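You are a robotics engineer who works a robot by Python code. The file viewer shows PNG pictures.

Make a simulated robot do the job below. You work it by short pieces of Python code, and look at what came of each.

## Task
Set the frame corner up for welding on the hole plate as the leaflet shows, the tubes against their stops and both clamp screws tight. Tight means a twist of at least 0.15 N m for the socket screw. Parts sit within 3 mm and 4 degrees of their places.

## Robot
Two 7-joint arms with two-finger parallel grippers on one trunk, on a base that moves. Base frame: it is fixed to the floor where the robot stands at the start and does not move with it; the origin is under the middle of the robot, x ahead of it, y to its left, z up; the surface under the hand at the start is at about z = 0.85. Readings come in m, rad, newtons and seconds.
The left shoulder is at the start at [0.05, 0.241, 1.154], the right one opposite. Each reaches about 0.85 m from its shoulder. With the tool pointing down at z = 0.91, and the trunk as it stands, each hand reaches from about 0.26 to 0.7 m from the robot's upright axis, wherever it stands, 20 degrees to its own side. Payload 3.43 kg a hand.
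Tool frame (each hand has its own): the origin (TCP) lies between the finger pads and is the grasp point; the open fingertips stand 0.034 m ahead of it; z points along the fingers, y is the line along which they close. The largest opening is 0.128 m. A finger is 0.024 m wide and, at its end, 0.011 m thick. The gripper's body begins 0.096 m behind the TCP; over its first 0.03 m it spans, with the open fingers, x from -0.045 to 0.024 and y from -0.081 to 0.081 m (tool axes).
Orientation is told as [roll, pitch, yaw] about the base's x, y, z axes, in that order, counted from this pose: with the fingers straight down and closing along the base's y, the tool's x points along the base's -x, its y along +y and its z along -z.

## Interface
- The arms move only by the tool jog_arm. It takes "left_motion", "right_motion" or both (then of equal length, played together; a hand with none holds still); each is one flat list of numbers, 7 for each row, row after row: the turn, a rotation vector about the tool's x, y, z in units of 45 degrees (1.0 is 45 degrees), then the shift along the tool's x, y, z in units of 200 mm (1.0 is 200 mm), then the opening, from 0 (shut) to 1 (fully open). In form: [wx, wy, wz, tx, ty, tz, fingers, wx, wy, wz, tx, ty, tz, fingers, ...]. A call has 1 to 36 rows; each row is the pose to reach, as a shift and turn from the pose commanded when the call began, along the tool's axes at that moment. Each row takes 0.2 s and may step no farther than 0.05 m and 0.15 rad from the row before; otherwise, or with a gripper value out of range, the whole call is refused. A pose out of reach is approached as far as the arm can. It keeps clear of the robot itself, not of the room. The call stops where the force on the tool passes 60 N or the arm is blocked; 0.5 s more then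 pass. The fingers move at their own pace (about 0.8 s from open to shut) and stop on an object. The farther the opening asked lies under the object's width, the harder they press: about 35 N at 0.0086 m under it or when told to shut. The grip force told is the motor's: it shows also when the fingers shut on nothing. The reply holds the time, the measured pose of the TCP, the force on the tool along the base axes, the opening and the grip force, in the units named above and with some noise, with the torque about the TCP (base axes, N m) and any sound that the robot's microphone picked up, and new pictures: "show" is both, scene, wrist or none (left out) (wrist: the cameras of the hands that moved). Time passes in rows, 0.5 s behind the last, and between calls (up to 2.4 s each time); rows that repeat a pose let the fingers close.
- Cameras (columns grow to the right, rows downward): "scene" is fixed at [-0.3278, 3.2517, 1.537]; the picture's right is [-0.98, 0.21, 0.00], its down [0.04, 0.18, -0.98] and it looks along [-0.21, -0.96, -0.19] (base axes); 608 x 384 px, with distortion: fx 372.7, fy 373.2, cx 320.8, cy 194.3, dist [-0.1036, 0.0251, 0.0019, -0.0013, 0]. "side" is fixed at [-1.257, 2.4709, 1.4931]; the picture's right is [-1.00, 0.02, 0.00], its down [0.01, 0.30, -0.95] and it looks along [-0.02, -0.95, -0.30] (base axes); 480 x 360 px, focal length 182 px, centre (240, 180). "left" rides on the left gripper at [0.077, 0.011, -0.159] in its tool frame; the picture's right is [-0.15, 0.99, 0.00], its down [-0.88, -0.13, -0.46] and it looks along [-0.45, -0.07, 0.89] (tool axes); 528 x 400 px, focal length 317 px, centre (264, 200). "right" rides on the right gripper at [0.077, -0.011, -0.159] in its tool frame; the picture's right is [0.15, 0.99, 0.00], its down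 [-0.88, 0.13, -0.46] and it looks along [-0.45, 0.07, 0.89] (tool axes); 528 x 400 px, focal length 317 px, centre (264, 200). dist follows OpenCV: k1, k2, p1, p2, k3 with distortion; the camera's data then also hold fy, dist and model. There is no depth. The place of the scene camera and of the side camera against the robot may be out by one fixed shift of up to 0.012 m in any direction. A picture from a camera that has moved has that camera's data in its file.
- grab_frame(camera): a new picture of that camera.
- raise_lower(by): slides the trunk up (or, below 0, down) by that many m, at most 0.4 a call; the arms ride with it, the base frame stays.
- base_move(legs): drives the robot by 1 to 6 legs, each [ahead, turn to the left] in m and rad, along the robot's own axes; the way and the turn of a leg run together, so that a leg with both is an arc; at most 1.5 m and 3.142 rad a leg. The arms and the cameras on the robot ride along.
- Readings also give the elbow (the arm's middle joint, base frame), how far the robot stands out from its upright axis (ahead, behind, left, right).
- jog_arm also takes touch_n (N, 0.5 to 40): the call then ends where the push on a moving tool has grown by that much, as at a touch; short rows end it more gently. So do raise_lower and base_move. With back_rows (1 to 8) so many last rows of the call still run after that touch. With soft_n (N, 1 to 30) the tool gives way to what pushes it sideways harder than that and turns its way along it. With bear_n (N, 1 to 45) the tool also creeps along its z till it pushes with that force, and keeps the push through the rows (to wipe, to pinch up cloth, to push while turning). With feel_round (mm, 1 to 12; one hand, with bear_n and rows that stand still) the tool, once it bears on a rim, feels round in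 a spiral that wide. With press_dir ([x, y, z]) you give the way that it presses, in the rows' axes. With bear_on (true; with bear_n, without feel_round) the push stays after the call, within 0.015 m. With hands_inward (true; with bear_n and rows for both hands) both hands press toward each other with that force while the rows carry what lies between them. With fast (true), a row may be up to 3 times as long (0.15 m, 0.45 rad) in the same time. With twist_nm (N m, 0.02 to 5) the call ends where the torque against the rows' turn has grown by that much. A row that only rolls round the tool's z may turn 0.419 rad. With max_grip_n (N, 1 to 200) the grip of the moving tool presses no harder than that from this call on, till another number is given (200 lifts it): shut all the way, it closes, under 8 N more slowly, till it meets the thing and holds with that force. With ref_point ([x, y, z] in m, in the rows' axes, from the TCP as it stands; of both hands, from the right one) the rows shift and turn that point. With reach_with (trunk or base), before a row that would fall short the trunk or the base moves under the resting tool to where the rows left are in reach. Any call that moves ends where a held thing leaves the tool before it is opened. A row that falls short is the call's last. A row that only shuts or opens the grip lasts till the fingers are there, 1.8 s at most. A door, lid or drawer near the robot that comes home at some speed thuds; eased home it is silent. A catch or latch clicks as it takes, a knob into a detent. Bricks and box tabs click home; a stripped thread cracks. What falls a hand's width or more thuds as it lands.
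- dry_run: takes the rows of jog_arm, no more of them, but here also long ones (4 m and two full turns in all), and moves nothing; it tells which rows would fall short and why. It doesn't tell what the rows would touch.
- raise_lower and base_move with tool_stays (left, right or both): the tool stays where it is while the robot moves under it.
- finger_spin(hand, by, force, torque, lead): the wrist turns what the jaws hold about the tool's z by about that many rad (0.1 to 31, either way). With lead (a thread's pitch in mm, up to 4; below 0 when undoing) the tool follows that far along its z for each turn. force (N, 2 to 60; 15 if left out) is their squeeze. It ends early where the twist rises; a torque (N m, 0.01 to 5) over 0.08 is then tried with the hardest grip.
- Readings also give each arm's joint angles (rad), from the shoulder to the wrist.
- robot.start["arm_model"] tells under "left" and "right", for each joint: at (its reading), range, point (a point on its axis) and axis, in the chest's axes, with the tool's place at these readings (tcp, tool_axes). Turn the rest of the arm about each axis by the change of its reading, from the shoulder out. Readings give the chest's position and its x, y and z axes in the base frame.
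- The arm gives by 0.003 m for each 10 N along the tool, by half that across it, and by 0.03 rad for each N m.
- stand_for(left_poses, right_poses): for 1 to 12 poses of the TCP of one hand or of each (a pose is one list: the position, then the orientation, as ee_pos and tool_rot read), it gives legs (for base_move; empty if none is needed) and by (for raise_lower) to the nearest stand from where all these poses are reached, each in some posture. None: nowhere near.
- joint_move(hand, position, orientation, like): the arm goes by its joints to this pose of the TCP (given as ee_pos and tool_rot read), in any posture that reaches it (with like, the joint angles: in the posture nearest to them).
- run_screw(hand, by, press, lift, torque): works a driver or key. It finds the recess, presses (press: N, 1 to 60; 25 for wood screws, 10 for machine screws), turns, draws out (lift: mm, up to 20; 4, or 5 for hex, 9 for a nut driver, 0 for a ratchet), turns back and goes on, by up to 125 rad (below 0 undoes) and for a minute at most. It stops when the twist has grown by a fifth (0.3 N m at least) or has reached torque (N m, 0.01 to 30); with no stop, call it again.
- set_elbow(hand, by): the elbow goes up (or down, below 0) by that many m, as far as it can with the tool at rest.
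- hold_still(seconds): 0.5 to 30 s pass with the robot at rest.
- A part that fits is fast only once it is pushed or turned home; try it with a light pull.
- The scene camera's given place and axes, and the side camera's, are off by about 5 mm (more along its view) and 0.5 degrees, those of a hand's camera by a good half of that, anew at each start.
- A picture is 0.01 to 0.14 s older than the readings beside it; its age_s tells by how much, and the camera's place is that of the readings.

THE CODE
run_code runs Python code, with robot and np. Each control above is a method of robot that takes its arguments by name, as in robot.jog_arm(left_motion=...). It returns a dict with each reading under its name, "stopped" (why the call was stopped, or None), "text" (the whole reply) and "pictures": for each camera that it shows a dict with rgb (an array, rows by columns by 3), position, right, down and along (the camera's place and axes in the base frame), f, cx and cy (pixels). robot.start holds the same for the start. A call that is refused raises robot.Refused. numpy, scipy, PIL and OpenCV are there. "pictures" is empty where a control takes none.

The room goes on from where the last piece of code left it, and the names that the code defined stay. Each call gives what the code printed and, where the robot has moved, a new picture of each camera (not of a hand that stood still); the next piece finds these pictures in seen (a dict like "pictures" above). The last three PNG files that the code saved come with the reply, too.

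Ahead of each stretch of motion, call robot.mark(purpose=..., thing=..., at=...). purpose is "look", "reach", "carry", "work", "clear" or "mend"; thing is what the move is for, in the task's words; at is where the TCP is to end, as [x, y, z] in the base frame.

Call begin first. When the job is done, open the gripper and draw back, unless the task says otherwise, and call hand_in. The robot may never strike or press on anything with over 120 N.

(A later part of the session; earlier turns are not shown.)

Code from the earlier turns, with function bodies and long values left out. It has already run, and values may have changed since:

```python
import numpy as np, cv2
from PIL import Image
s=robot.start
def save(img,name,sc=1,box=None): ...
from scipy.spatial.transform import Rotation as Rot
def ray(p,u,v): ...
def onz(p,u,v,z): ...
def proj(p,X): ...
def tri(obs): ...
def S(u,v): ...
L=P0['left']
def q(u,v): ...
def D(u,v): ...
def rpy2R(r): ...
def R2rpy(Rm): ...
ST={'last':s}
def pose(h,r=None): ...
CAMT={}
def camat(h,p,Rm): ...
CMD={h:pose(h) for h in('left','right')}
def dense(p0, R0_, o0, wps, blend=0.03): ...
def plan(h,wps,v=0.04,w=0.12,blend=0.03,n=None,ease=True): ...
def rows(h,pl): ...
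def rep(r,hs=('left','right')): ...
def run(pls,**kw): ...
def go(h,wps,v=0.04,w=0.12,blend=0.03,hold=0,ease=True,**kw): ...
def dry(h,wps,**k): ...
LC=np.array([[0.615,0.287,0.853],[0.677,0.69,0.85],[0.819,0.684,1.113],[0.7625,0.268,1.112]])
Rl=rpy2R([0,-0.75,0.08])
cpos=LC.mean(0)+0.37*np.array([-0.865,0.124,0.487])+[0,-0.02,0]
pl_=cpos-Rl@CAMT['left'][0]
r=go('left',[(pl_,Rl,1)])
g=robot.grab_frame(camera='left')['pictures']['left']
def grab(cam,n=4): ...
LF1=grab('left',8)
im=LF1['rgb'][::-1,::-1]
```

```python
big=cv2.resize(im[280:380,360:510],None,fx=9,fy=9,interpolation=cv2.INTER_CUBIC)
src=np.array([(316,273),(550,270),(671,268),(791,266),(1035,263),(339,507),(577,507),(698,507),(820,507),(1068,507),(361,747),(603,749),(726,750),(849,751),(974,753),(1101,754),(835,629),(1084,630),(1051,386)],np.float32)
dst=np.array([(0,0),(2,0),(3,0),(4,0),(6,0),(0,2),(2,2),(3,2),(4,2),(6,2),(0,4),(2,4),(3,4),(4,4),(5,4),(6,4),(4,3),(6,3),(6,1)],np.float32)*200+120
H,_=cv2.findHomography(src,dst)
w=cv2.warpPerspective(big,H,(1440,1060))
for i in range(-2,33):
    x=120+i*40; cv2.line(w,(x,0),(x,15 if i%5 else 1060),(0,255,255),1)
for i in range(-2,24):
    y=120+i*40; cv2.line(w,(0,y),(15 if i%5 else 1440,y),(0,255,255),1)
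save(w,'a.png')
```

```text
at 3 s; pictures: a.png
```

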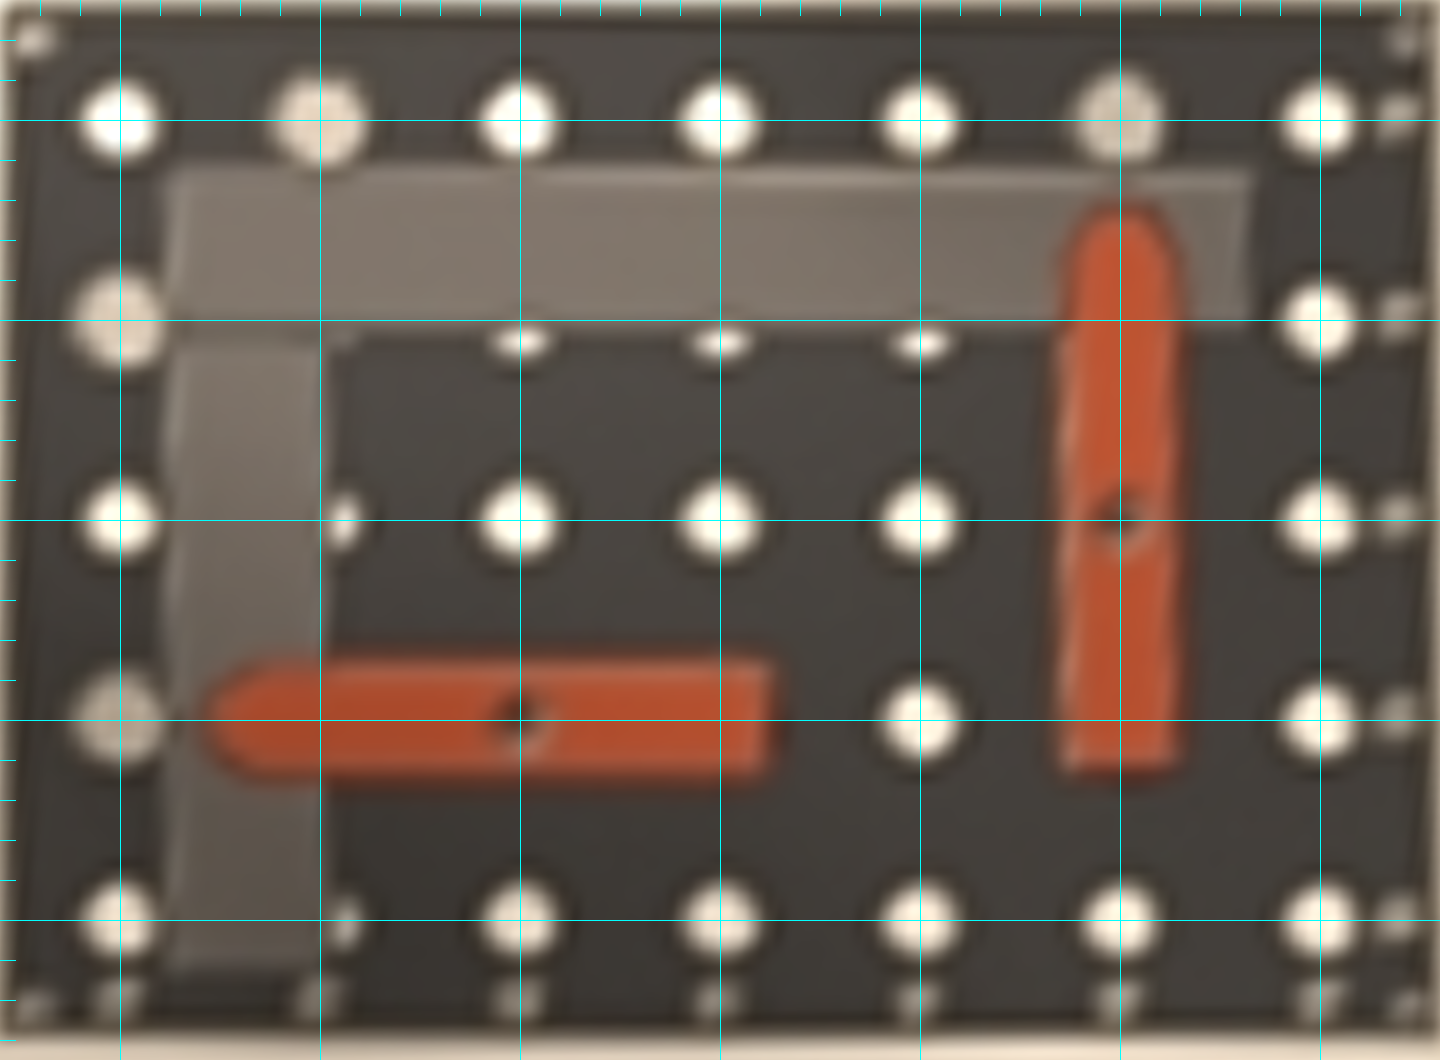

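```python
from scipy.optimize import least_squares
p,Rm=pose('left'); print('camT now',Rm.T@(LF1['position']-p), Rm.T@LF1['along'])
# hole detection + plate fit
PL=dict(o=np.array([0.321,0.256,0.894]),yaw=0.0)   # A1
def hole(name,pl=None):
    pl=pl or PL
    c='ABCDEFG'.index(name[0]);r_=int(name[1])-1
    return pl['o']+Rot.from_euler('z',pl['yaw']).apply([0.05*r_,-0.05*c,0])
def rect(p,z,x0,x1,y0,y1,res=0.0005,grid=0.05):
    # top view: rows = x downwards from x1, columns = y from y1 to y0
    xs=np.arange(x1,x0,-res);ys=np.arange(y1,y0,-res)
    X,Y=np.meshgrid(xs,ys,indexing='ij')
    uv=proj(p,np.stack([X.ravel(),Y.ravel(),np.full(X.size,z)],1)).astype(np.float32)
    w=cv2.remap(p['rgb'],uv[:,0].reshape(X.shape),uv[:,1].reshape(X.shape),cv2.INTER_CUBIC)
    if grid:
        for x in np.arange(np.ceil(x0/grid)*grid,x1,grid):
            i=int(round((x1-x)/res));cv2.line(w,(0,i),(w.shape[1],i),(0,255,255),1);cv2.putText(w,'%.3f'%x,(2,i-2),0,0.4,(255,255,0),1)
        for y in np.arange(np.ceil(y0/grid)*grid,y1,grid):
            j=int(round((y1-y)/res));cv2.line(w,(j,0),(j,w.shape[0]),(0,255,255),1);cv2.putText(w,'%.3f'%y,(j+2,12),0,0.4,(255,255,0),1)
    return w
R1=grab('right',6)
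save(R1['rgb'],'a.png',6,(110,60,310,300))
save(L['rgb'],'b.png',6,(0,200,160,330))
save(rect(R1,0.85,0.3,0.75,-0.35,0.35),'c.png')
```

```text
camT now [ 0.0768  0.0118 -0.1597] [-0.4522 -0.0668  0.8894]
at 3 s; pictures: a.png, b.png, c.png
```

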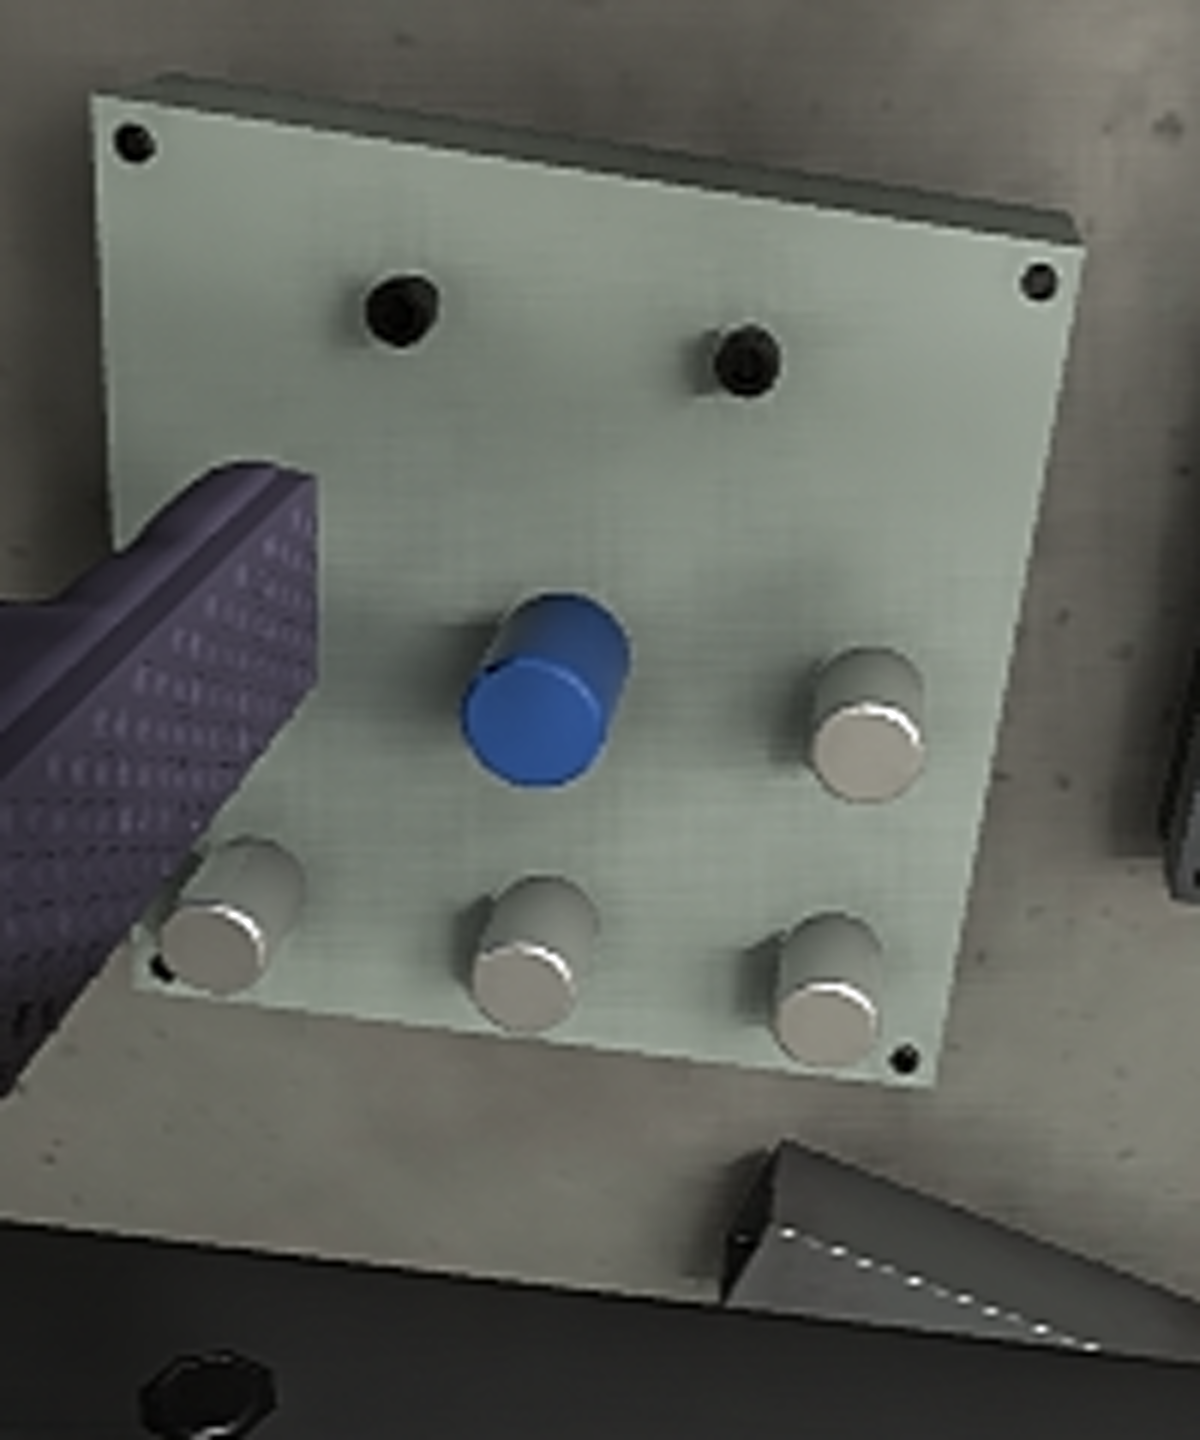

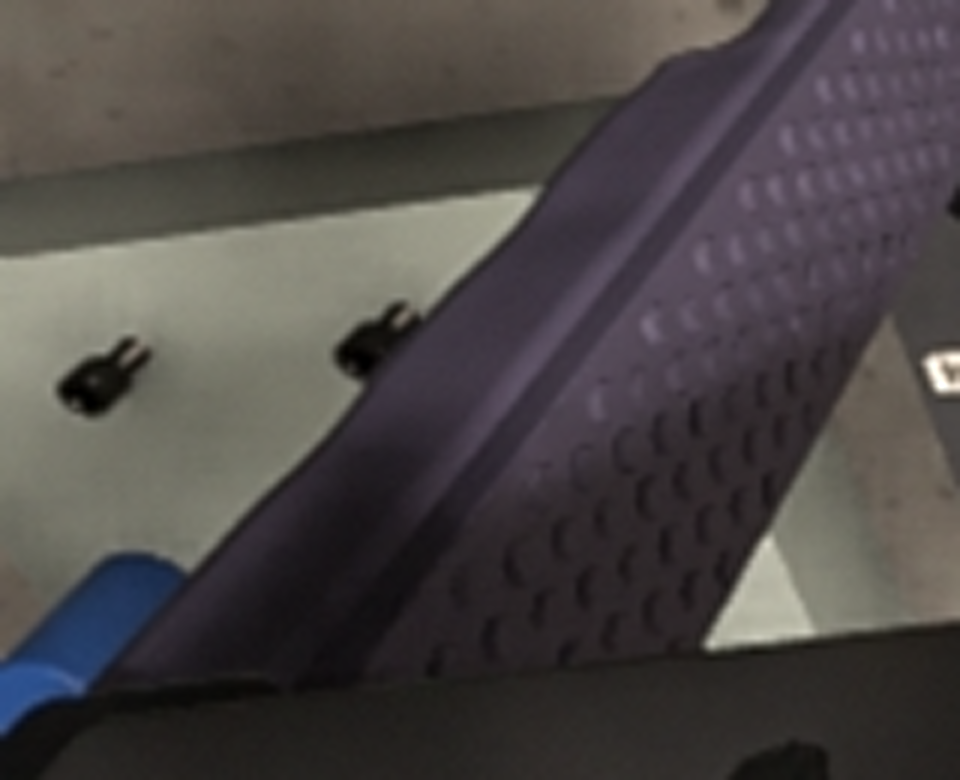

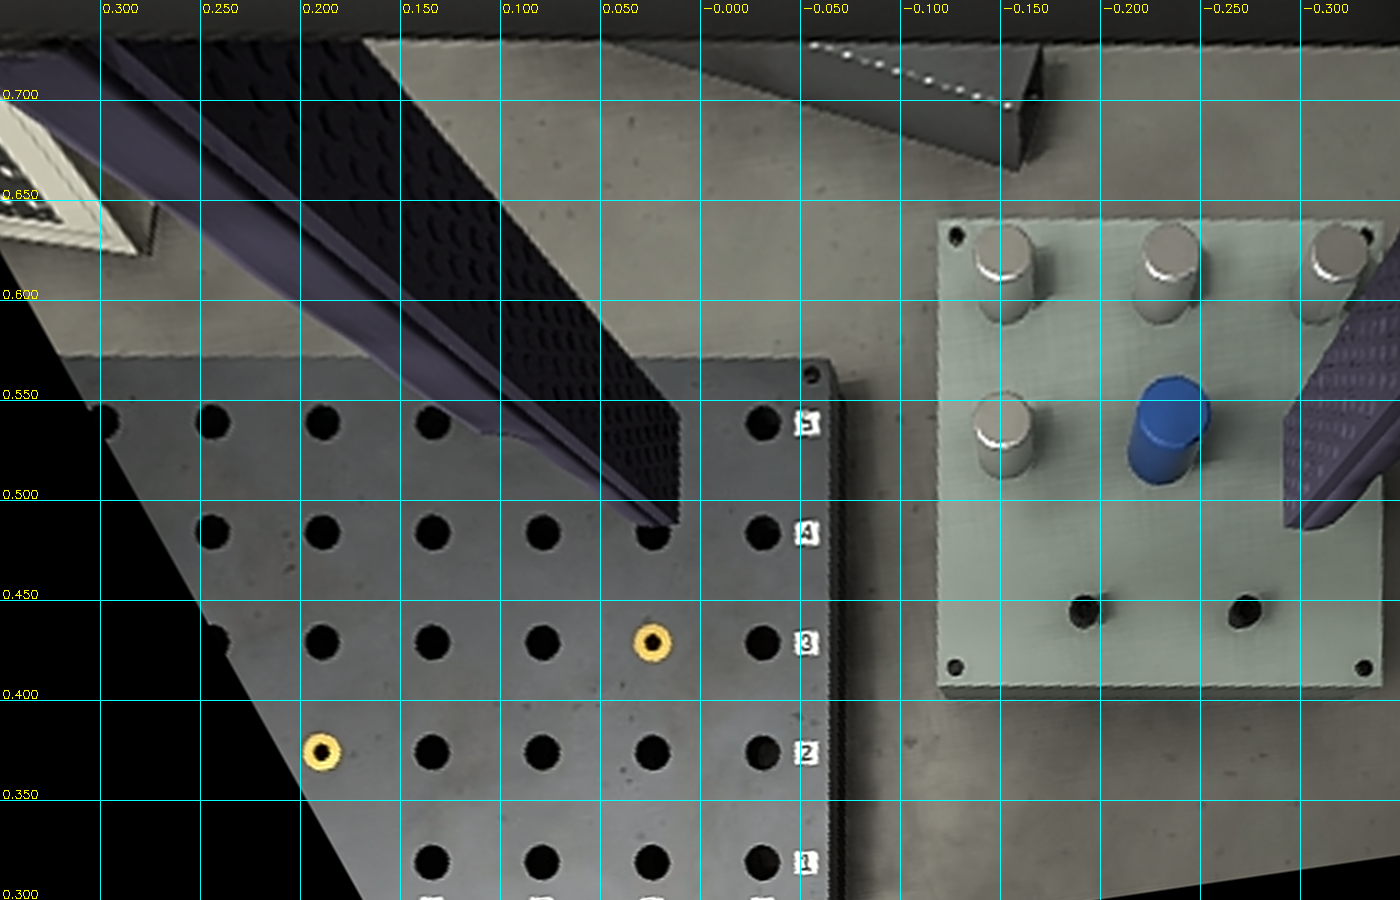

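```python
def Z(u,v,sc,o): return ((u+0.5)/sc-0.5+o[0],(v+0.5)/sc-0.5+o[1])
o1=(110,60);o2=(0,200)
print('screw2 top',tri([(R1,*Z(398,315,6,o1)),(L,*Z(80,398,6,o2))]))
print('screw1 top',tri([(R1,*Z(746,365,6,o1)),(L,*Z(356,360,6,o2))]))
for z in (0.89,0.9,0.91):
    print(z,[onz(R1,*Z(u,v,6,o1),z) for u,v in[(92,94),(1085,245),(936,1085),(133,987)]],[onz(L,*Z(u,v,6,o2),z) for u,v in[(0,258),(535,187),(770,538),(815,635),(135,347)]])
for z in (0.93,0.94):
    print(z,[onz(R1,*Z(u,v,6,o1),z) for u,v in[(866,755),(825,1025),(521,988),(212,948),(533,720)]])
AM=s['arm_model']
def fk(h,q):
    m=AM[h];Rr=np.eye(3);t=np.zeros(3);pts=[]
    for i in range(7):
        a=np.array(m['axis'][i]);a=a/np.linalg.norm(a);pt=np.array(m['point'][i])
        Ri=Rot.from_rotvec(a*(q[i]-m['at'][i])).as_matrix()
        pts.append(Rr@pt+t)
        t=Rr@(pt-Ri@pt)+t;Rr=Rr@Ri
    return Rr@np.array(m['tcp'])+t,Rr@np.array(m['tool_axes']).T,pts
def ik(h,p,Rm,stand=(0,0,0,1.155),q0=None):
    Rb=Rot.from_euler('z',stand[2]).as_matrix();pc=Rb.T@(np.array(p)-[stand[0],stand[1],stand[3]]);Rc=Rb.T@Rm
    rg=np.array(AM[h]['range']);q0=np.array(AM[h]['at'] if q0 is None else q0)
    def f(q):
        a,b,_=fk(h,q)
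        return np.concatenate([(a-pc)*10,Rot.from_matrix(b.T@Rc).as_rotvec()*2,(q-q0)*0.004])
    r=least_squares(f,np.clip(q0,rg[:,0]+0.03,rg[:,1]-0.03),bounds=(rg[:,0]+0.02,rg[:,1]-0.02))
    return r.x,np.linalg.norm(r.fun[:3])/10,np.linalg.norm(r.fun[3:6])/2
print(fk('left',ST['last']['left_joint angles'])[0]+ST['last']['chest position'],ST['last']['left_ee_pos'])
```

```text
screw2 top (array([ 0.4299, -0.2552,  0.921 ]), [array([0.7, 1.7]), array([-1.1, -1. ])])
screw1 top (array([ 0.4299, -0.1873,  0.9194]), [array([0.5, 1.5]), array([-0.9, -1. ])])
0.89 [array([ 0.4006, -0.3249,  0.89  ]), array([ 0.4004, -0.1228,  0.89  ]), array([ 0.6122, -0.1223,  0.89  ]), array([ 0.6123, -0.3257,  0.89  ])] [array([ 0.4087, -0.2866,  0.89  ]), array([ 0.4082, -0.1484,  0.89  ]), array([ 0.5226, -0.13  ,  0.89  ]), array([ 0.5579, -0.1296,  0.89  ]), array([ 0.4389, -0.267 ,  0.89  ])]
0.9 [array([ 0.3991, -0.321 ,  0.9   ]), array([ 0.3988, -0.1238,  0.9   ]), array([ 0.6054, -0.1233,  0.9   ]), array([ 0.6055, -0.3218,  0.9   ])] [array([ 0.4034, -0.2756,  0.9   ]), array([ 0.4029, -0.141 ,  0.9   ]), array([ 0.5143, -0.123 ,  0.9   ]), array([ 0.5487, -0.1227,  0.9   ]), array([ 0.4327, -0.2565,  0.9   ])]
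0.91 [array([ 0.3975, -0.3171,  0.91  ]), array([ 0.3973, -0.1249,  0.91  ]), array([ 0.5986, -0.1244,  0.91  ]), array([ 0.5987, -0.3178,  0.91  ])] [array([ 0.398 , -0.2646,  0.91  ]), array([ 0.3975, -0.1335,  0.91  ]), array([ 0.5059, -0.1161,  0.91  ]), array([ 0.5395, -0.1157,  0.91  ]), array([ 0.4266, -0.246 ,  0.91  ])]
0.93 [array([ 0.5039, -0.1537,  0.93  ]), array([ 0.5725, -0.1541,  0.93  ]), array([ 0.5726, -0.2233,  0.93  ]), array([ 0.5722, -0.2921,  0.93  ]), array([ 0.5061, -0.224 ,  0.93  ])]
0.94 [array([ 0.4994, -0.154 ,  0.94  ]), array([ 0.566 , -0.1544,  0.94  ]), array([ 0.5662, -0.2217,  0.94  ]), array([ 0.5658, -0.2886,  0.94  ]), array([ 0.5015, -0.2224,  0.94  ])]
[0.5627 0.5096 1.0996] [0.5637, 0.5083, 1.0982]
at 3 s; pictures: none, as the robot has not moved
```

```python
def T(yaw,pit=0,roll=0): return rpy2R([roll,pit,yaw])
RP={'stop_near':((0.502,-0.154,0.95),0),'stop_far':((0.57,-0.29,0.95),0),'stop_far_hi':((0.57,-0.29,1.02),0),'A2':((0.371,0.256,0.95),0.4),'A4':((0.471,0.256,0.95),0.4),'A4hi':((0.471,0.256,1.01),0.4),'B5':((0.521,0.206,0.95),0.4),'B5hi':((0.521,0.206,1.01),0.4),
 'long_pick':((0.72,-0.035,0.89),0.33-1.571),'long_pick+':((0.72,-0.035,0.89),-0.33+1.571),'long_pick-':((0.72,-0.035,0.89),-0.33-1.571),'long_hi':((0.70,-0.03,1.0),-0.33+1.571),'long_place':((0.49,0.11,0.93),1.571),'long_place-':((0.49,0.11,0.93),-1.571),'C2':((0.371,0.156,0.99),0.3),'F3':((0.421,0.006,0.99),0.3)}
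LP={'short':((0.27,0.6,0.89),1.571),'short_pl':((0.39,0.225,0.93),0),'strap1':((0.5,0.5,0.88),0.3),'strap2':((0.35,0.6,0.88),1.571),'C2':((0.371,0.156,0.97),1.571),'F3':((0.421,0.006,0.97),0),'F3hi':((0.421,0.006,1.02),0)}
for stand in [(0,0,0,1.155),(0.04,0.007,0.35,1.155),(0.03,0.007,0.45,1.155),(0.05,0.007,0.3,1.155),(0.04,0.007,0.35,1.10)]:
    print('STAND',stand)
    for h,PP in(('right',RP),('left',LP)):
        o=[]
        for k,(p,y) in PP.items():
            q_,e,a=ik(h,p,T(y),stand); o.append('%s:%s'%(k,'ok(el %.1f j6 %.1f j7 %.1f)'%(q_[3],q_[5],q_[6]) if e<0.001 and a<0.01 else 'X%.3f/%.2f'%(e,a)))
        print('  ',h,' '.join(o))
try:
    r=robot.stand_for(right_poses=[list(p)+[0,0,y] for k,(p,y) in RP.items() if k in('stop_far_hi','A2','A4hi','B5hi','long_pick+','long_hi','long_place','C2','F3')],left_poses=[list(p)+[0,0,y] for k,(p,y) in LP.items()])
    print(r)
except Exception as e: print(e)
```

```text
STAND (0, 0, 0, 1.155)
   right stop_near:ok(el 1.6 j6 1.7 j7 -2.2) stop_far:ok(el 1.2 j6 1.7 j7 -2.6) stop_far_hi:ok(el 1.2 j6 1.8 j7 -2.6) A2:X0.027/0.16 A4:X0.038/0.22 A4hi:X0.039/0.23 B5:X0.028/0.16 B5hi:X0.030/0.17 long_pick:X0.039/0.22 long_pick+:X0.056/0.57 long_pick-:X0.039/0.22 long_hi:X0.057/0.57 long_place:X0.031/0.32 long_place-:ok(el 0.9 j6 1.6 j7 -0.4) C2:ok(el 1.3 j6 1.7 j7 -1.9) F3:ok(el 1.6 j6 1.7 j7 -2.0)
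   left short:ok(el 1.7 j6 1.5 j7 -1.7) short_pl:ok(el 2.1 j6 1.6 j7 -2.0) strap1:ok(el 1.2 j6 1.5 j7 -2.7) strap2:ok(el 1.5 j6 1.4 j7 -1.7) C2:ok(el 2.1 j6 1.6 j7 -0.2) F3:ok(el 1.7 j6 1.6 j7 -1.7) F3hi:ok(el 1.6 j6 1.7 j7 -1.8)
STAND (0.04, 0.007, 0.35, 1.155)
   right stop_near:ok(el 2.1 j6 1.7 j7 -1.9) stop_far:ok(el 1.8 j6 1.7 j7 -2.4) stop_far_hi:ok(el 1.7 j6 1.9 j7 -2.4) A2:ok(el 1.3 j6 1.6 j7 -1.7) A4:ok(el 1.0 j6 1.6 j7 -2.0) A4hi:ok(el 1.0 j6 1.7 j7 -2.0) B5:ok(el 1.1 j6 1.6 j7 -2.1) B5hi:ok(el 1.1 j6 1.7 j7 -2.1) long_pick:ok(el 0.8 j6 1.5 j7 -1.2) long_pick+:X0.032/0.36 long_pick-:ok(el 0.8 j6 1.5 j7 -0.5) long_hi:X0.036/0.35 long_place:X0.008/0.08 long_place-:ok(el 1.6 j6 1.6 j7 0.0) C2:ok(el 1.8 j6 1.7 j7 -1.5) F3:ok(el 2.1 j6 1.7 j7 -1.6)
   left short:ok(el 1.7 j6 1.5 j7 -1.6) short_pl:ok(el 1.9 j6 1.5 j7 -2.1) strap1:ok(el 1.0 j6 1.5 j7 -2.8) strap2:ok(el 1.4 j6 1.5 j7 -1.6) C2:ok(el 1.9 j6 1.5 j7 -0.4) F3:ok(el 1.4 j6 1.5 j7 -1.9) F3hi:ok(el 1.4 j6 1.6 j7 -1.9)
STAND (0.03, 0.007, 0.45, 1.155)
   right stop_near:ok(el 2.2 j6 1.7 j7 -1.9) stop_far:ok(el 1.8 j6 1.7 j7 -2.5) stop_far_hi:ok(el 1.8 j6 1.9 j7 -2.5) A2:ok(el 1.4 j6 1.6 j7 -1.6) A4:ok(el 1.2 j6 1.6 j7 -2.0) A4hi:ok(el 1.1 j6 1.7 j7 -2.0) B5:ok(el 1.2 j6 1.6 j7 -2.1) B5hi:ok(el 1.2 j6 1.7 j7 -2.1) long_pick:ok(el 0.9 j6 1.5 j7 -1.1) long_pick+:X0.031/0.34 long_pick-:ok(el 0.9 j6 1.5 j7 -0.5) long_hi:X0.035/0.34 long_place:X0.006/0.06 long_place-:ok(el 1.7 j6 1.7 j7 0.1) C2:ok(el 1.8 j6 1.7 j7 -1.4) F3:ok(el 2.2 j6 1.7 j7 -1.6)
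   left short:ok(el 1.5 j6 1.5 j7 -1.6) short_pl:ok(el 1.8 j6 1.5 j7 -2.2) strap1:ok(el 0.7 j6 1.5 j7 -2.9) strap2:ok(el 1.2 j6 1.5 j7 -1.7) C2:ok(el 1.8 j6 1.5 j7 -0.5) F3:ok(el 1.3 j6 1.5 j7 -2.0) F3hi:ok(el 1.2 j6 1.6 j7 -2.0)
STAND (0.05, 0.007, 0.3, 1.155)
   right stop_near:ok(el 2.1 j6 1.7 j7 -1.9) stop_far:ok(el 1.8 j6 1.7 j7 -2.4) stop_far_hi:ok(el 1.8 j6 1.9 j7 -2.4) A2:ok(el 1.3 j6 1.6 j7 -1.7) A4:ok(el 1.0 j6 1.6 j7 -2.0) A4hi:ok(el 0.9 j6 1.7 j7 -2.1) B5:ok(el 1.1 j6 1.6 j7 -2.1) B5hi:ok(el 1.0 j6 1.7 j7 -2.1) long_pick:ok(el 0.8 j6 1.5 j7 -1.2) long_pick+:X0.032/0.36 long_pick-:ok(el 0.8 j6 1.5 j7 -0.5) long_hi:X0.036/0.35 long_place:X0.008/0.08 long_place-:ok(el 1.6 j6 1.6 j7 0.0) C2:ok(el 1.7 j6 1.7 j7 -1.5) F3:ok(el 2.1 j6 1.7 j7 -1.6)
   left short:ok(el 1.7 j6 1.5 j7 -1.6) short_pl:ok(el 2.0 j6 1.5 j7 -2.0) strap1:ok(el 1.1 j6 1.5 j7 -2.7) strap2:ok(el 1.5 j6 1.5 j7 -1.6) C2:ok(el 2.0 j6 1.5 j7 -0.3) F3:ok(el 1.5 j6 1.5 j7 -1.8) F3hi:ok(el 1.5 j6 1.6 j7 -1.8)
STAND (0.04, 0.007, 0.35, 1.1)
   right stop_near:ok(el 2.1 j6 1.8 j7 -1.9) stop_far:ok(el 1.8 j6 1.8 j7 -2.4) stop_far_hi:ok(el 1.7 j6 2.0 j7 -2.4) A2:ok(el 1.3 j6 1.7 j7 -1.7) A4:ok(el 1.0 j6 1.7 j7 -2.0) A4hi:ok(el 0.9 j6 1.8 j7 -2.1) B5:ok(el 1.1 j6 1.7 j7 -2.1) B5hi:ok(el 1.0 j6 1.8 j7 -2.2) long_pick:ok(el 0.8 j6 1.6 j7 -1.2) long_pick+:X0.036/0.38 long_pick-:ok(el 0.8 j6 1.6 j7 -0.5) long_hi:X0.041/0.37 long_place:X0.009/0.08 long_place-:ok(el 1.6 j6 1.7 j7 0.0) C2:ok(el 1.7 j6 1.8 j7 -1.5) F3:ok(el 2.1 j6 1.8 j7 -1.6)
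   left short:ok(el 1.7 j6 1.6 j7 -1.6) short_pl:ok(el 1.9 j6 1.6 j7 -2.1) strap1:ok(el 1.0 j6 1.6 j7 -2.8) strap2:ok(el 1.4 j6 1.6 j7 -1.6) C2:ok(el 1.9 j6 1.6 j7 -0.4) F3:ok(el 1.4 j6 1.6 j7 -1.9) F3hi:ok(el 1.3 j6 1.7 j7 -1.9)
{'stopped': None, 'text': 'legs: None\nby: None', 'legs': None, 'by': None, 'pictures': {}}
at 3 s; pictures: scene, side
```

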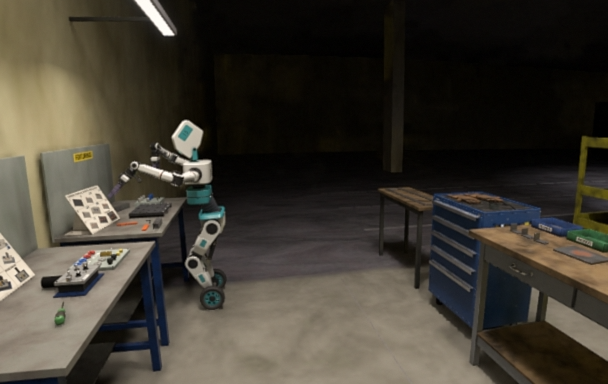

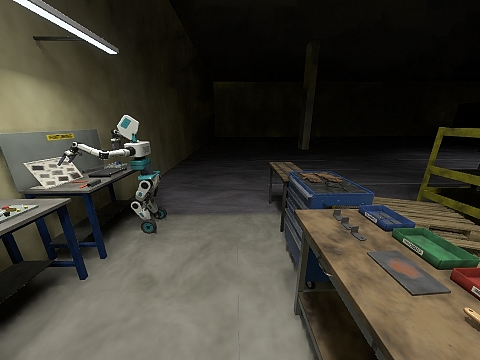

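```python
print('edge',onz(L,*q(0,260),0.85),onz(L,*q(1320,38),0.85))
sc2=grab('scene',6)
def ony(p,u,v,y):
    o,d=ray(p,u,v); return o+d*(y-o[1])/d[1]
o=(130,110);k=6
w=cv2.resize(sc2['rgb'][110:320,130:260],None,fx=k,fy=k,interpolation=cv2.INTER_CUBIC)
w=np.clip((w/255.)**0.7*255,0,255).astype(np.uint8)
for x in(0,0.1,0.2):
    for y,col in((0,(0,255,255)),(0.2,(255,255,0))):
        uv=(proj(sc2,[[x,y,z] for z in np.arange(0,1.3,0.1)])+0.5-o)*k
        for a in uv: cv2.circle(w,tuple(int(t) for t in a),2,col,-1)
save(w,'a.png')
sd2=grab('side',6)
w=sd2['rgb'][140:290,40:190]
save(np.clip((w/255.)**0.6*255,0,255).astype(np.uint8),'b.png',8)
for uv in[(345,125),(440,105),(600,80),(700,62)]:
    print(onz(L,*q(*uv),0.45),onz(L,*q(*uv),0.3))
```

```text
edge [ 0.2255 -0.216   0.85  ] [0.2216 0.4443 0.85  ]
[ 0.1803 -0.1615  0.45  ] [ 0.1765 -0.2159  0.3   ]
[ 0.177  -0.0682  0.45  ] [ 0.1727 -0.1057  0.3   ]
[0.1786 0.0834 0.45  ] [0.1746 0.0734 0.3   ]
[0.1777 0.1763 0.45  ] [0.1735 0.1832 0.3   ]
at 3 s; pictures: a.png, b.png
```

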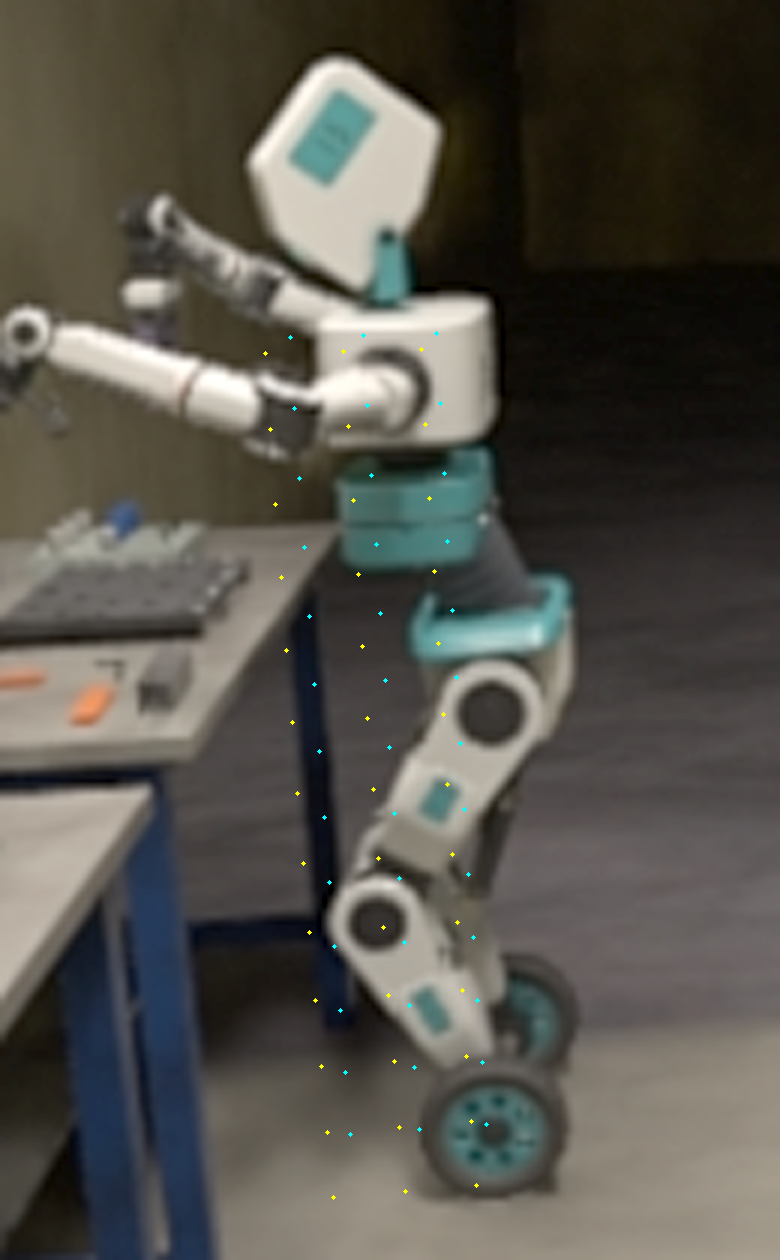

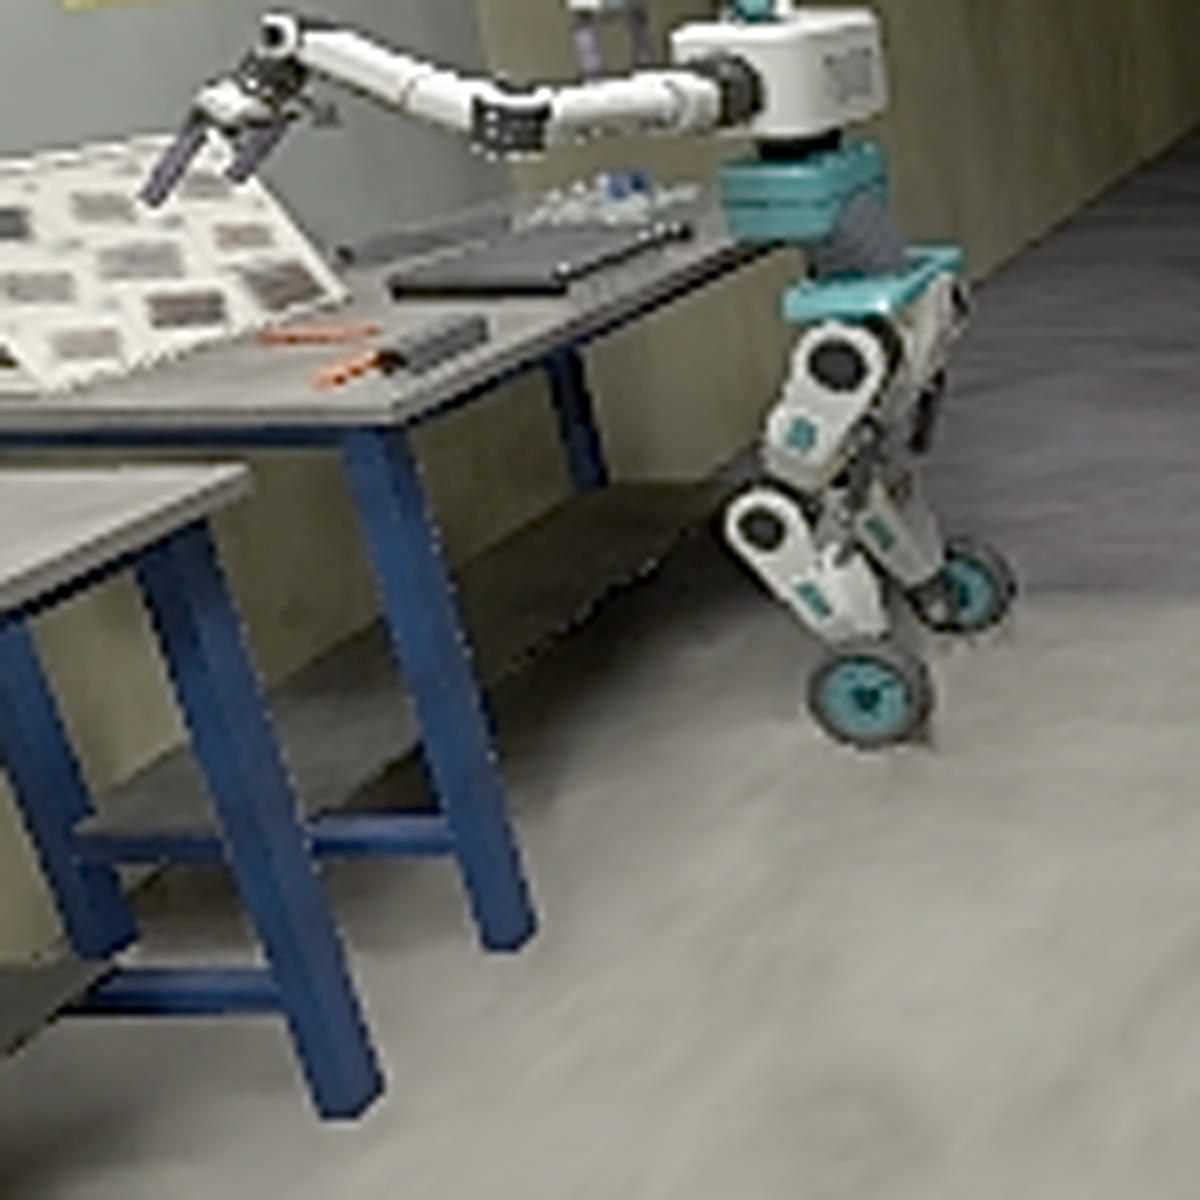

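```python
robot.mark(purpose='reach',thing='stops and hole plate',at=[0.479,0.003,1.138])
r=robot.base_move(legs=[[0.04,0.35]]);ST['last']=r
print(r['text'])
for h in('left','right'): CMD[h]=pose(h)
R2=grab('right',6);L2=grab('left',6)
save(R2['rgb'],'a.png',2.5);save(L2['rgb'][::-1,::-1],'b.png',2.5)
```

```text
time_s: 5.1
left_ee_pos: [0.3852, 0.6808, 1.0984]
left_tool_rot: [-0.002, -0.748, 0.44]
left_force: [-0.2, 0.0, 0.1]
left_moment: [0.0, -0.01, 0.0]
left_width: 0.1281
left_grasp_force: 0.1
left_joint angles: [1.747, 1.393, -1.407, 1.616, -1.751, 1.192, -2.82]
left_elbow: [-0.0338, 0.558, 1.1696]
right_ee_pos: [0.4781, 0.0055, 1.1379]
right_tool_rot: [0.0, 0.0, 0.359]
right_force: [-0.1, 0.0, 0.1]
right_moment: [-0.01, -0.01, 0.0]
right_width: 0.1281
right_grasp_force: 0.1
right_joint angles: [1.88, 0.6, -1.253, 1.698, -1.225, 2.009, -1.923]
right_elbow: [0.4632, -0.2628, 1.2415]
trunk travel left (down, up): [-0.326, 0.075]
robot x, y, heading: [0.0404, 0.0087, 0.353]
stands out: [0.6, 0.28, 0.597, 0.469]
chest position: [0.0375, 0.0069, 1.1553]
chest axes: [[0.9367, 0.3501, 0.0], [-0.3501, 0.9367, -0.0002], [-0.0001, 0.0002, 1.0]]
at 5 s; pictures: scene, right, left, side, a.png, b.png
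```

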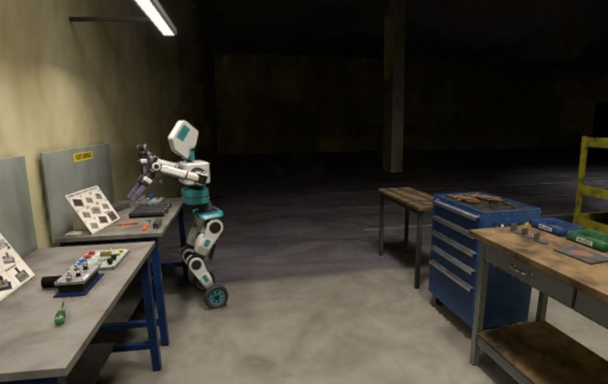

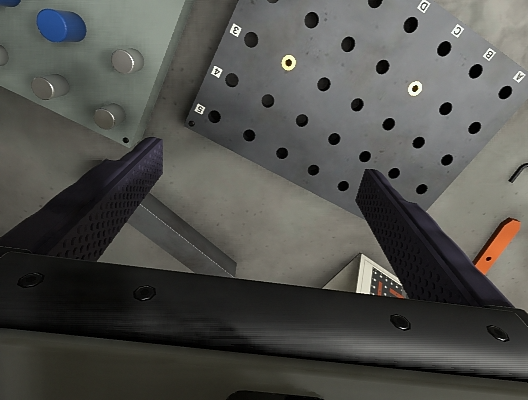

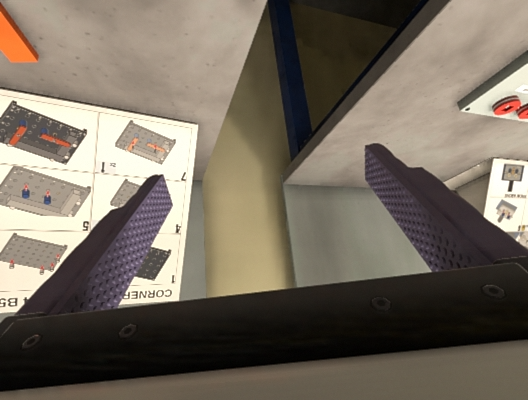

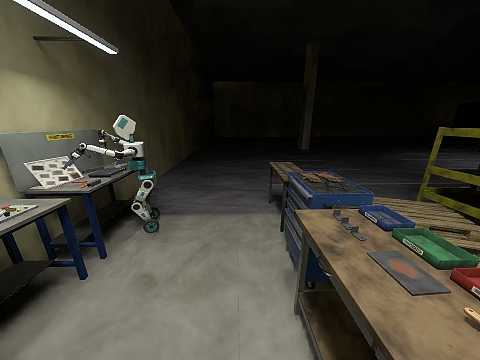

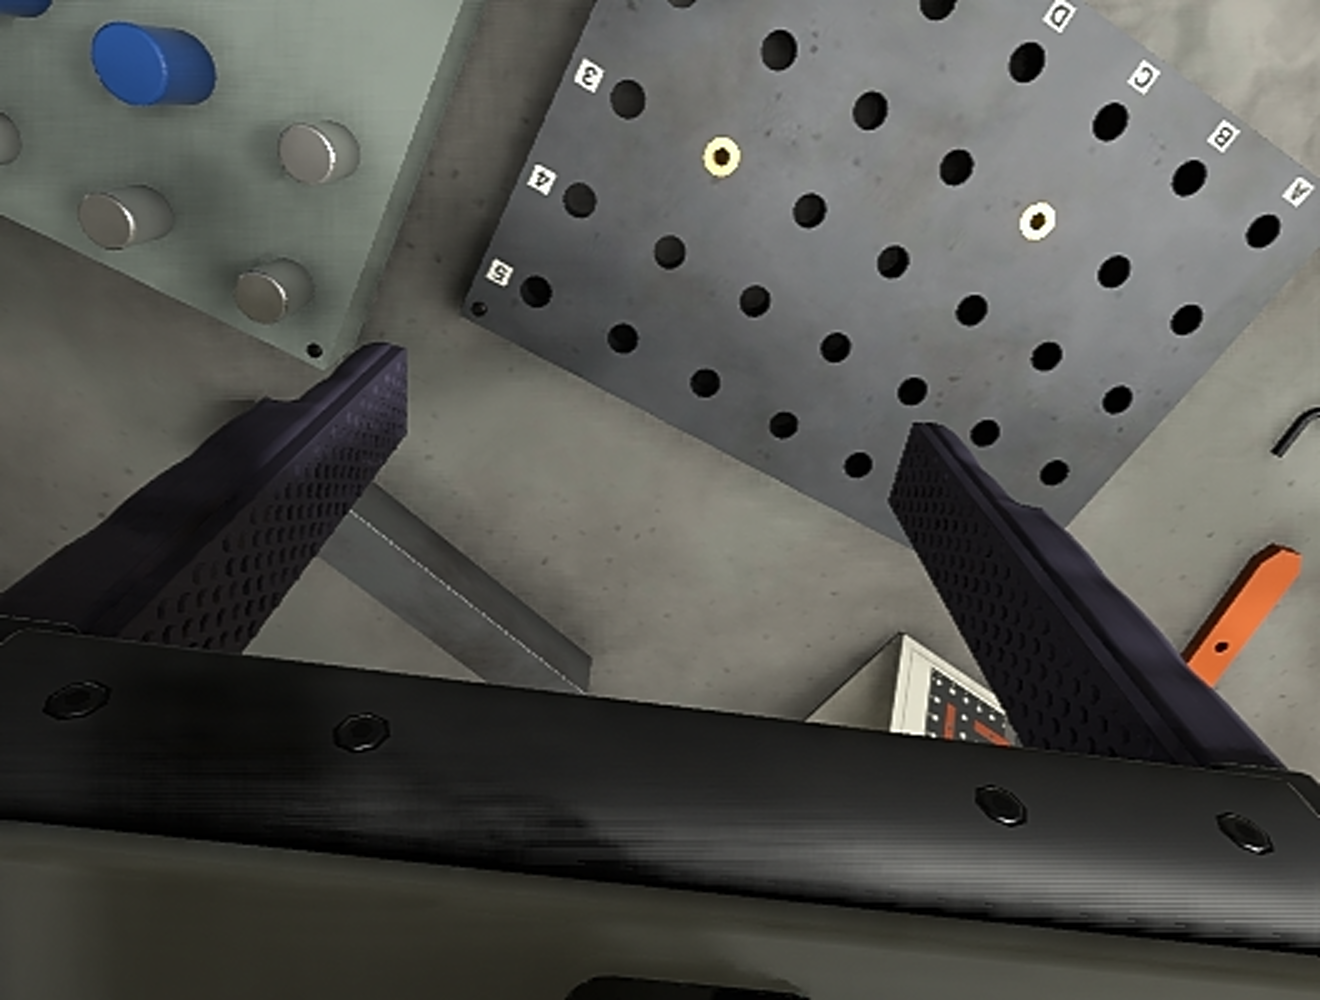

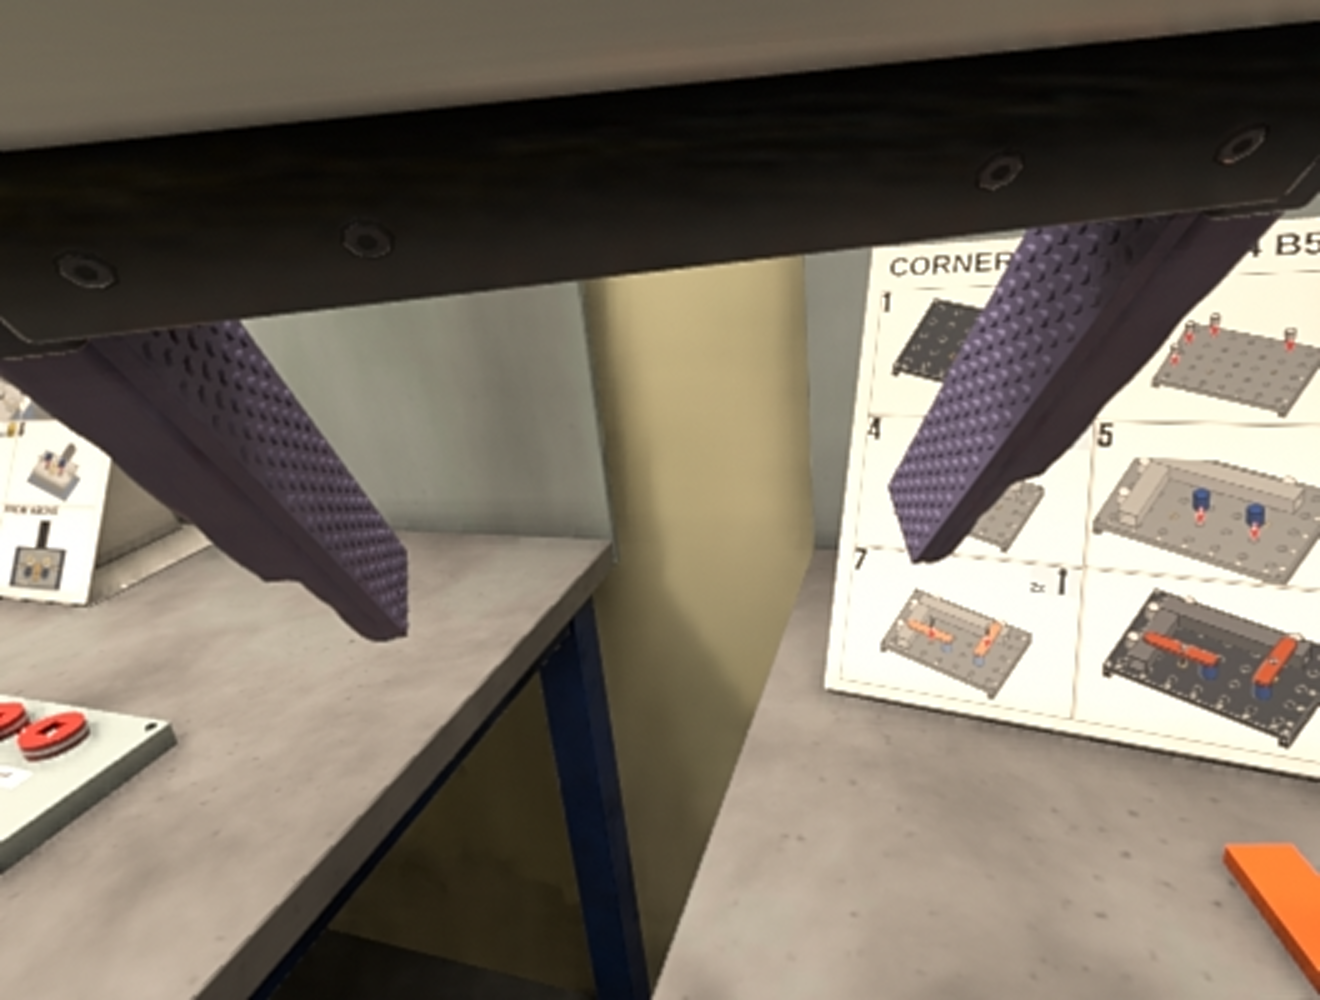

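```python
from scipy.ndimage import map_coordinates, gaussian_filter1d
def circ(p,c,r0,span=0.003,sign=1,chan=None,angs=None,it=3,fixr=False):
    # fit a horizontal circle (centre c, radius ~r0) to radial edges; sign +1: brighter outside
    g=p['rgb'].astype(float); g=g.mean(2) if chan is None else chan(g)
    c=np.array(c,float);r=r0
    A=np.linspace(0,2*np.pi,48,endpoint=False) if angs is None else angs
    for k in range(it):
        sp=span if k==0 else min(span,0.0016)
        rs=np.arange(r-sp,r+sp,0.0001)
        X=c+np.stack([np.outer(np.cos(A),rs),np.outer(np.sin(A),rs),np.zeros((len(A),len(rs)))],2)
        uv=proj(p,X.reshape(-1,3))
        if uv[:,0].min()<1 or uv[:,1].min()<1 or uv[:,0].max()>526 or uv[:,1].max()>398: return None
        I=map_coordinates(g,[uv[:,1],uv[:,0]],order=3,mode='nearest').reshape(len(A),-1)
        G=gaussian_filter1d(I,3,axis=1,order=1,mode='nearest');G=G*sign if sign else np.abs(G)
        j=G.argmax(1);st=G.max(1);E=c[:2]+np.stack([np.cos(A),np.sin(A)],1)*rs[j][:,None]
        f=least_squares(lambda x:np.linalg.norm(E-x[:2],axis=1)-(r0 if fixr else x[2]),[c[0],c[1],r],loss='cauchy',f_scale=0.0002,x_scale=0.001)
        c[:2]=f.x[:2];r=r0 if fixr else f.x[2]
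    return c,r,np.mean(np.abs(f.fun)<0.0005),np.median(st)
NAMES=[c+str(r) for c in 'ABCDEFG' for r in range(1,6)]
def holes(p,skip=(),minin=0.85):
    out={}
    for n in NAMES:
        if n in skip: continue
        c=hole(n)
        if (c-p['position'])@p['along']<0.05: continue
        br=n in('C2','F3')
        f=circ(p,c,0.008,0.004,-1 if br else 1,(lambda g:g[...,0]-g[...,2]*0.5) if br else None)
        if f and f[2]>=minin and 0.0072<f[1]<0.009 and f[3]>0.6: out[n]=(proj(p,f[0])[0],f[1],f[0])
    return out
def local(n): return np.array([0.05*(int(n[1])-1),-0.05*'ABCDEFG'.index(n[0]),0])
def platefit(p,hs):
    Lc=np.array([local(n) for n in hs]);uv=np.array([hs[n][0] for n in hs])
    f=least_squares(lambda x:(proj(p,Rot.from_rotvec(x[3:]).apply(Lc-[0.1,-0.15,0])+x[:3])-uv).ravel(),list(hole('D3'))+[0,0,0],loss='soft_l1',f_scale=0.2)
    return f.x,np.sqrt(np.mean(f.fun**2))
VIEWS=[]
for nm,p in(('L0',L),('R1',R1),('R2',R2)):
    hs=holes(p);x,e=platefit(p,hs);print(nm,len(hs),x,round(e,3),'r',np.mean([v[1] for v in hs.values()]))
    VIEWS.append((nm,p,hs))
```

```text
L0 32 [ 0.4232  0.1057  0.8923 -0.0031 -0.0023  0.0036] 0.048 r 0.007607429927102584
R1 22 [ 0.4205  0.1067  0.8907  0.0033  0.0027 -0.001 ] 0.04 r 0.00785187465563942
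R2 29 [ 0.4196  0.1068  0.8898  0.0013  0.0033 -0.0022] 0.04 r 0.007862276677024323
at 5 s; pictures: none, as the robot has not moved
```

```python
for nm,p,h,r_ in(('R1',R1,'right',s),('R2',R2,'right',ST['last']),('L0',L,'left',s),('L2',L2,'left',ST['last'])):
    a,Rm=pose(h,r_); print(nm,Rm.T@(p['position']-a),(Rm.T@np.stack([p['right'],p['down'],p['along']],1)).T.round(4).tolist())
def toolcam(h):
    sg=1 if h=='left' else -1
    t,A=CAMT[h]
    return dict(position=np.array([0.077,0.011*sg,-0.159]),right=A[:,0],down=A[:,1],along=A[:,2],f=316.9,cx=264.,cy=200.)
def overlay(p,pts,box,k,name,gam=1.0,cam=None,lines=()):
    w=cv2.resize(p['rgb'][box[1]:box[3],box[0]:box[2]],None,fx=k,fy=k,interpolation=cv2.INTER_CUBIC)
    w=np.clip((w/255.)**gam*255,0,255).astype(np.uint8)
    F=lambda X:((proj(cam or p,X)+0.5-box[:2])*k-0.5)
    if len(pts):
        for a in F(pts): cv2.circle(w,tuple(int(round(t)) for t in a),2,(0,255,0),-1)
    for l in lines: cv2.polylines(w,[(F(l)*16).round().astype(np.int32)],False,(0,255,255),1,cv2.LINE_AA,4)
    Image.fromarray(w).save(name)
tips=[(x,y,z) for x in(-0.012,0.012) for y in(-0.064,0.064) for z in(0.034,0.017,0,-0.03,-0.06)]
overlay(R2,tips,(110,120,420,260),5,'a.png',0.6,toolcam('right'))
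overlay(L2,tips,(110,120,420,260),5,'b.png',0.8,toolcam('left'))
```

```text
R1 [ 0.0747 -0.0112 -0.1588] [[0.146, 0.9893, -0.0007], [-0.88, 0.1295, -0.4571], [-0.4521, 0.0674, 0.8894]]
R2 [ 0.0765 -0.0101 -0.159 ] [[0.1439, 0.9895, 0.0003], [-0.8803, 0.1282, -0.4569], [-0.4521, 0.0656, 0.8896]]
L0 [ 0.0768  0.0106 -0.1594] [[-0.1465, 0.9892, 0.0002], [-0.8812, -0.1305, -0.4544], [-0.4495, -0.0668, 0.8908]]
L2 [ 0.0751  0.0116 -0.1592] [[-0.1474, 0.9891, -0.0015], [-0.8791, -0.1317, -0.4582], [-0.4534, -0.0662, 0.8889]]
at 5 s; pictures: a.png, b.png
```

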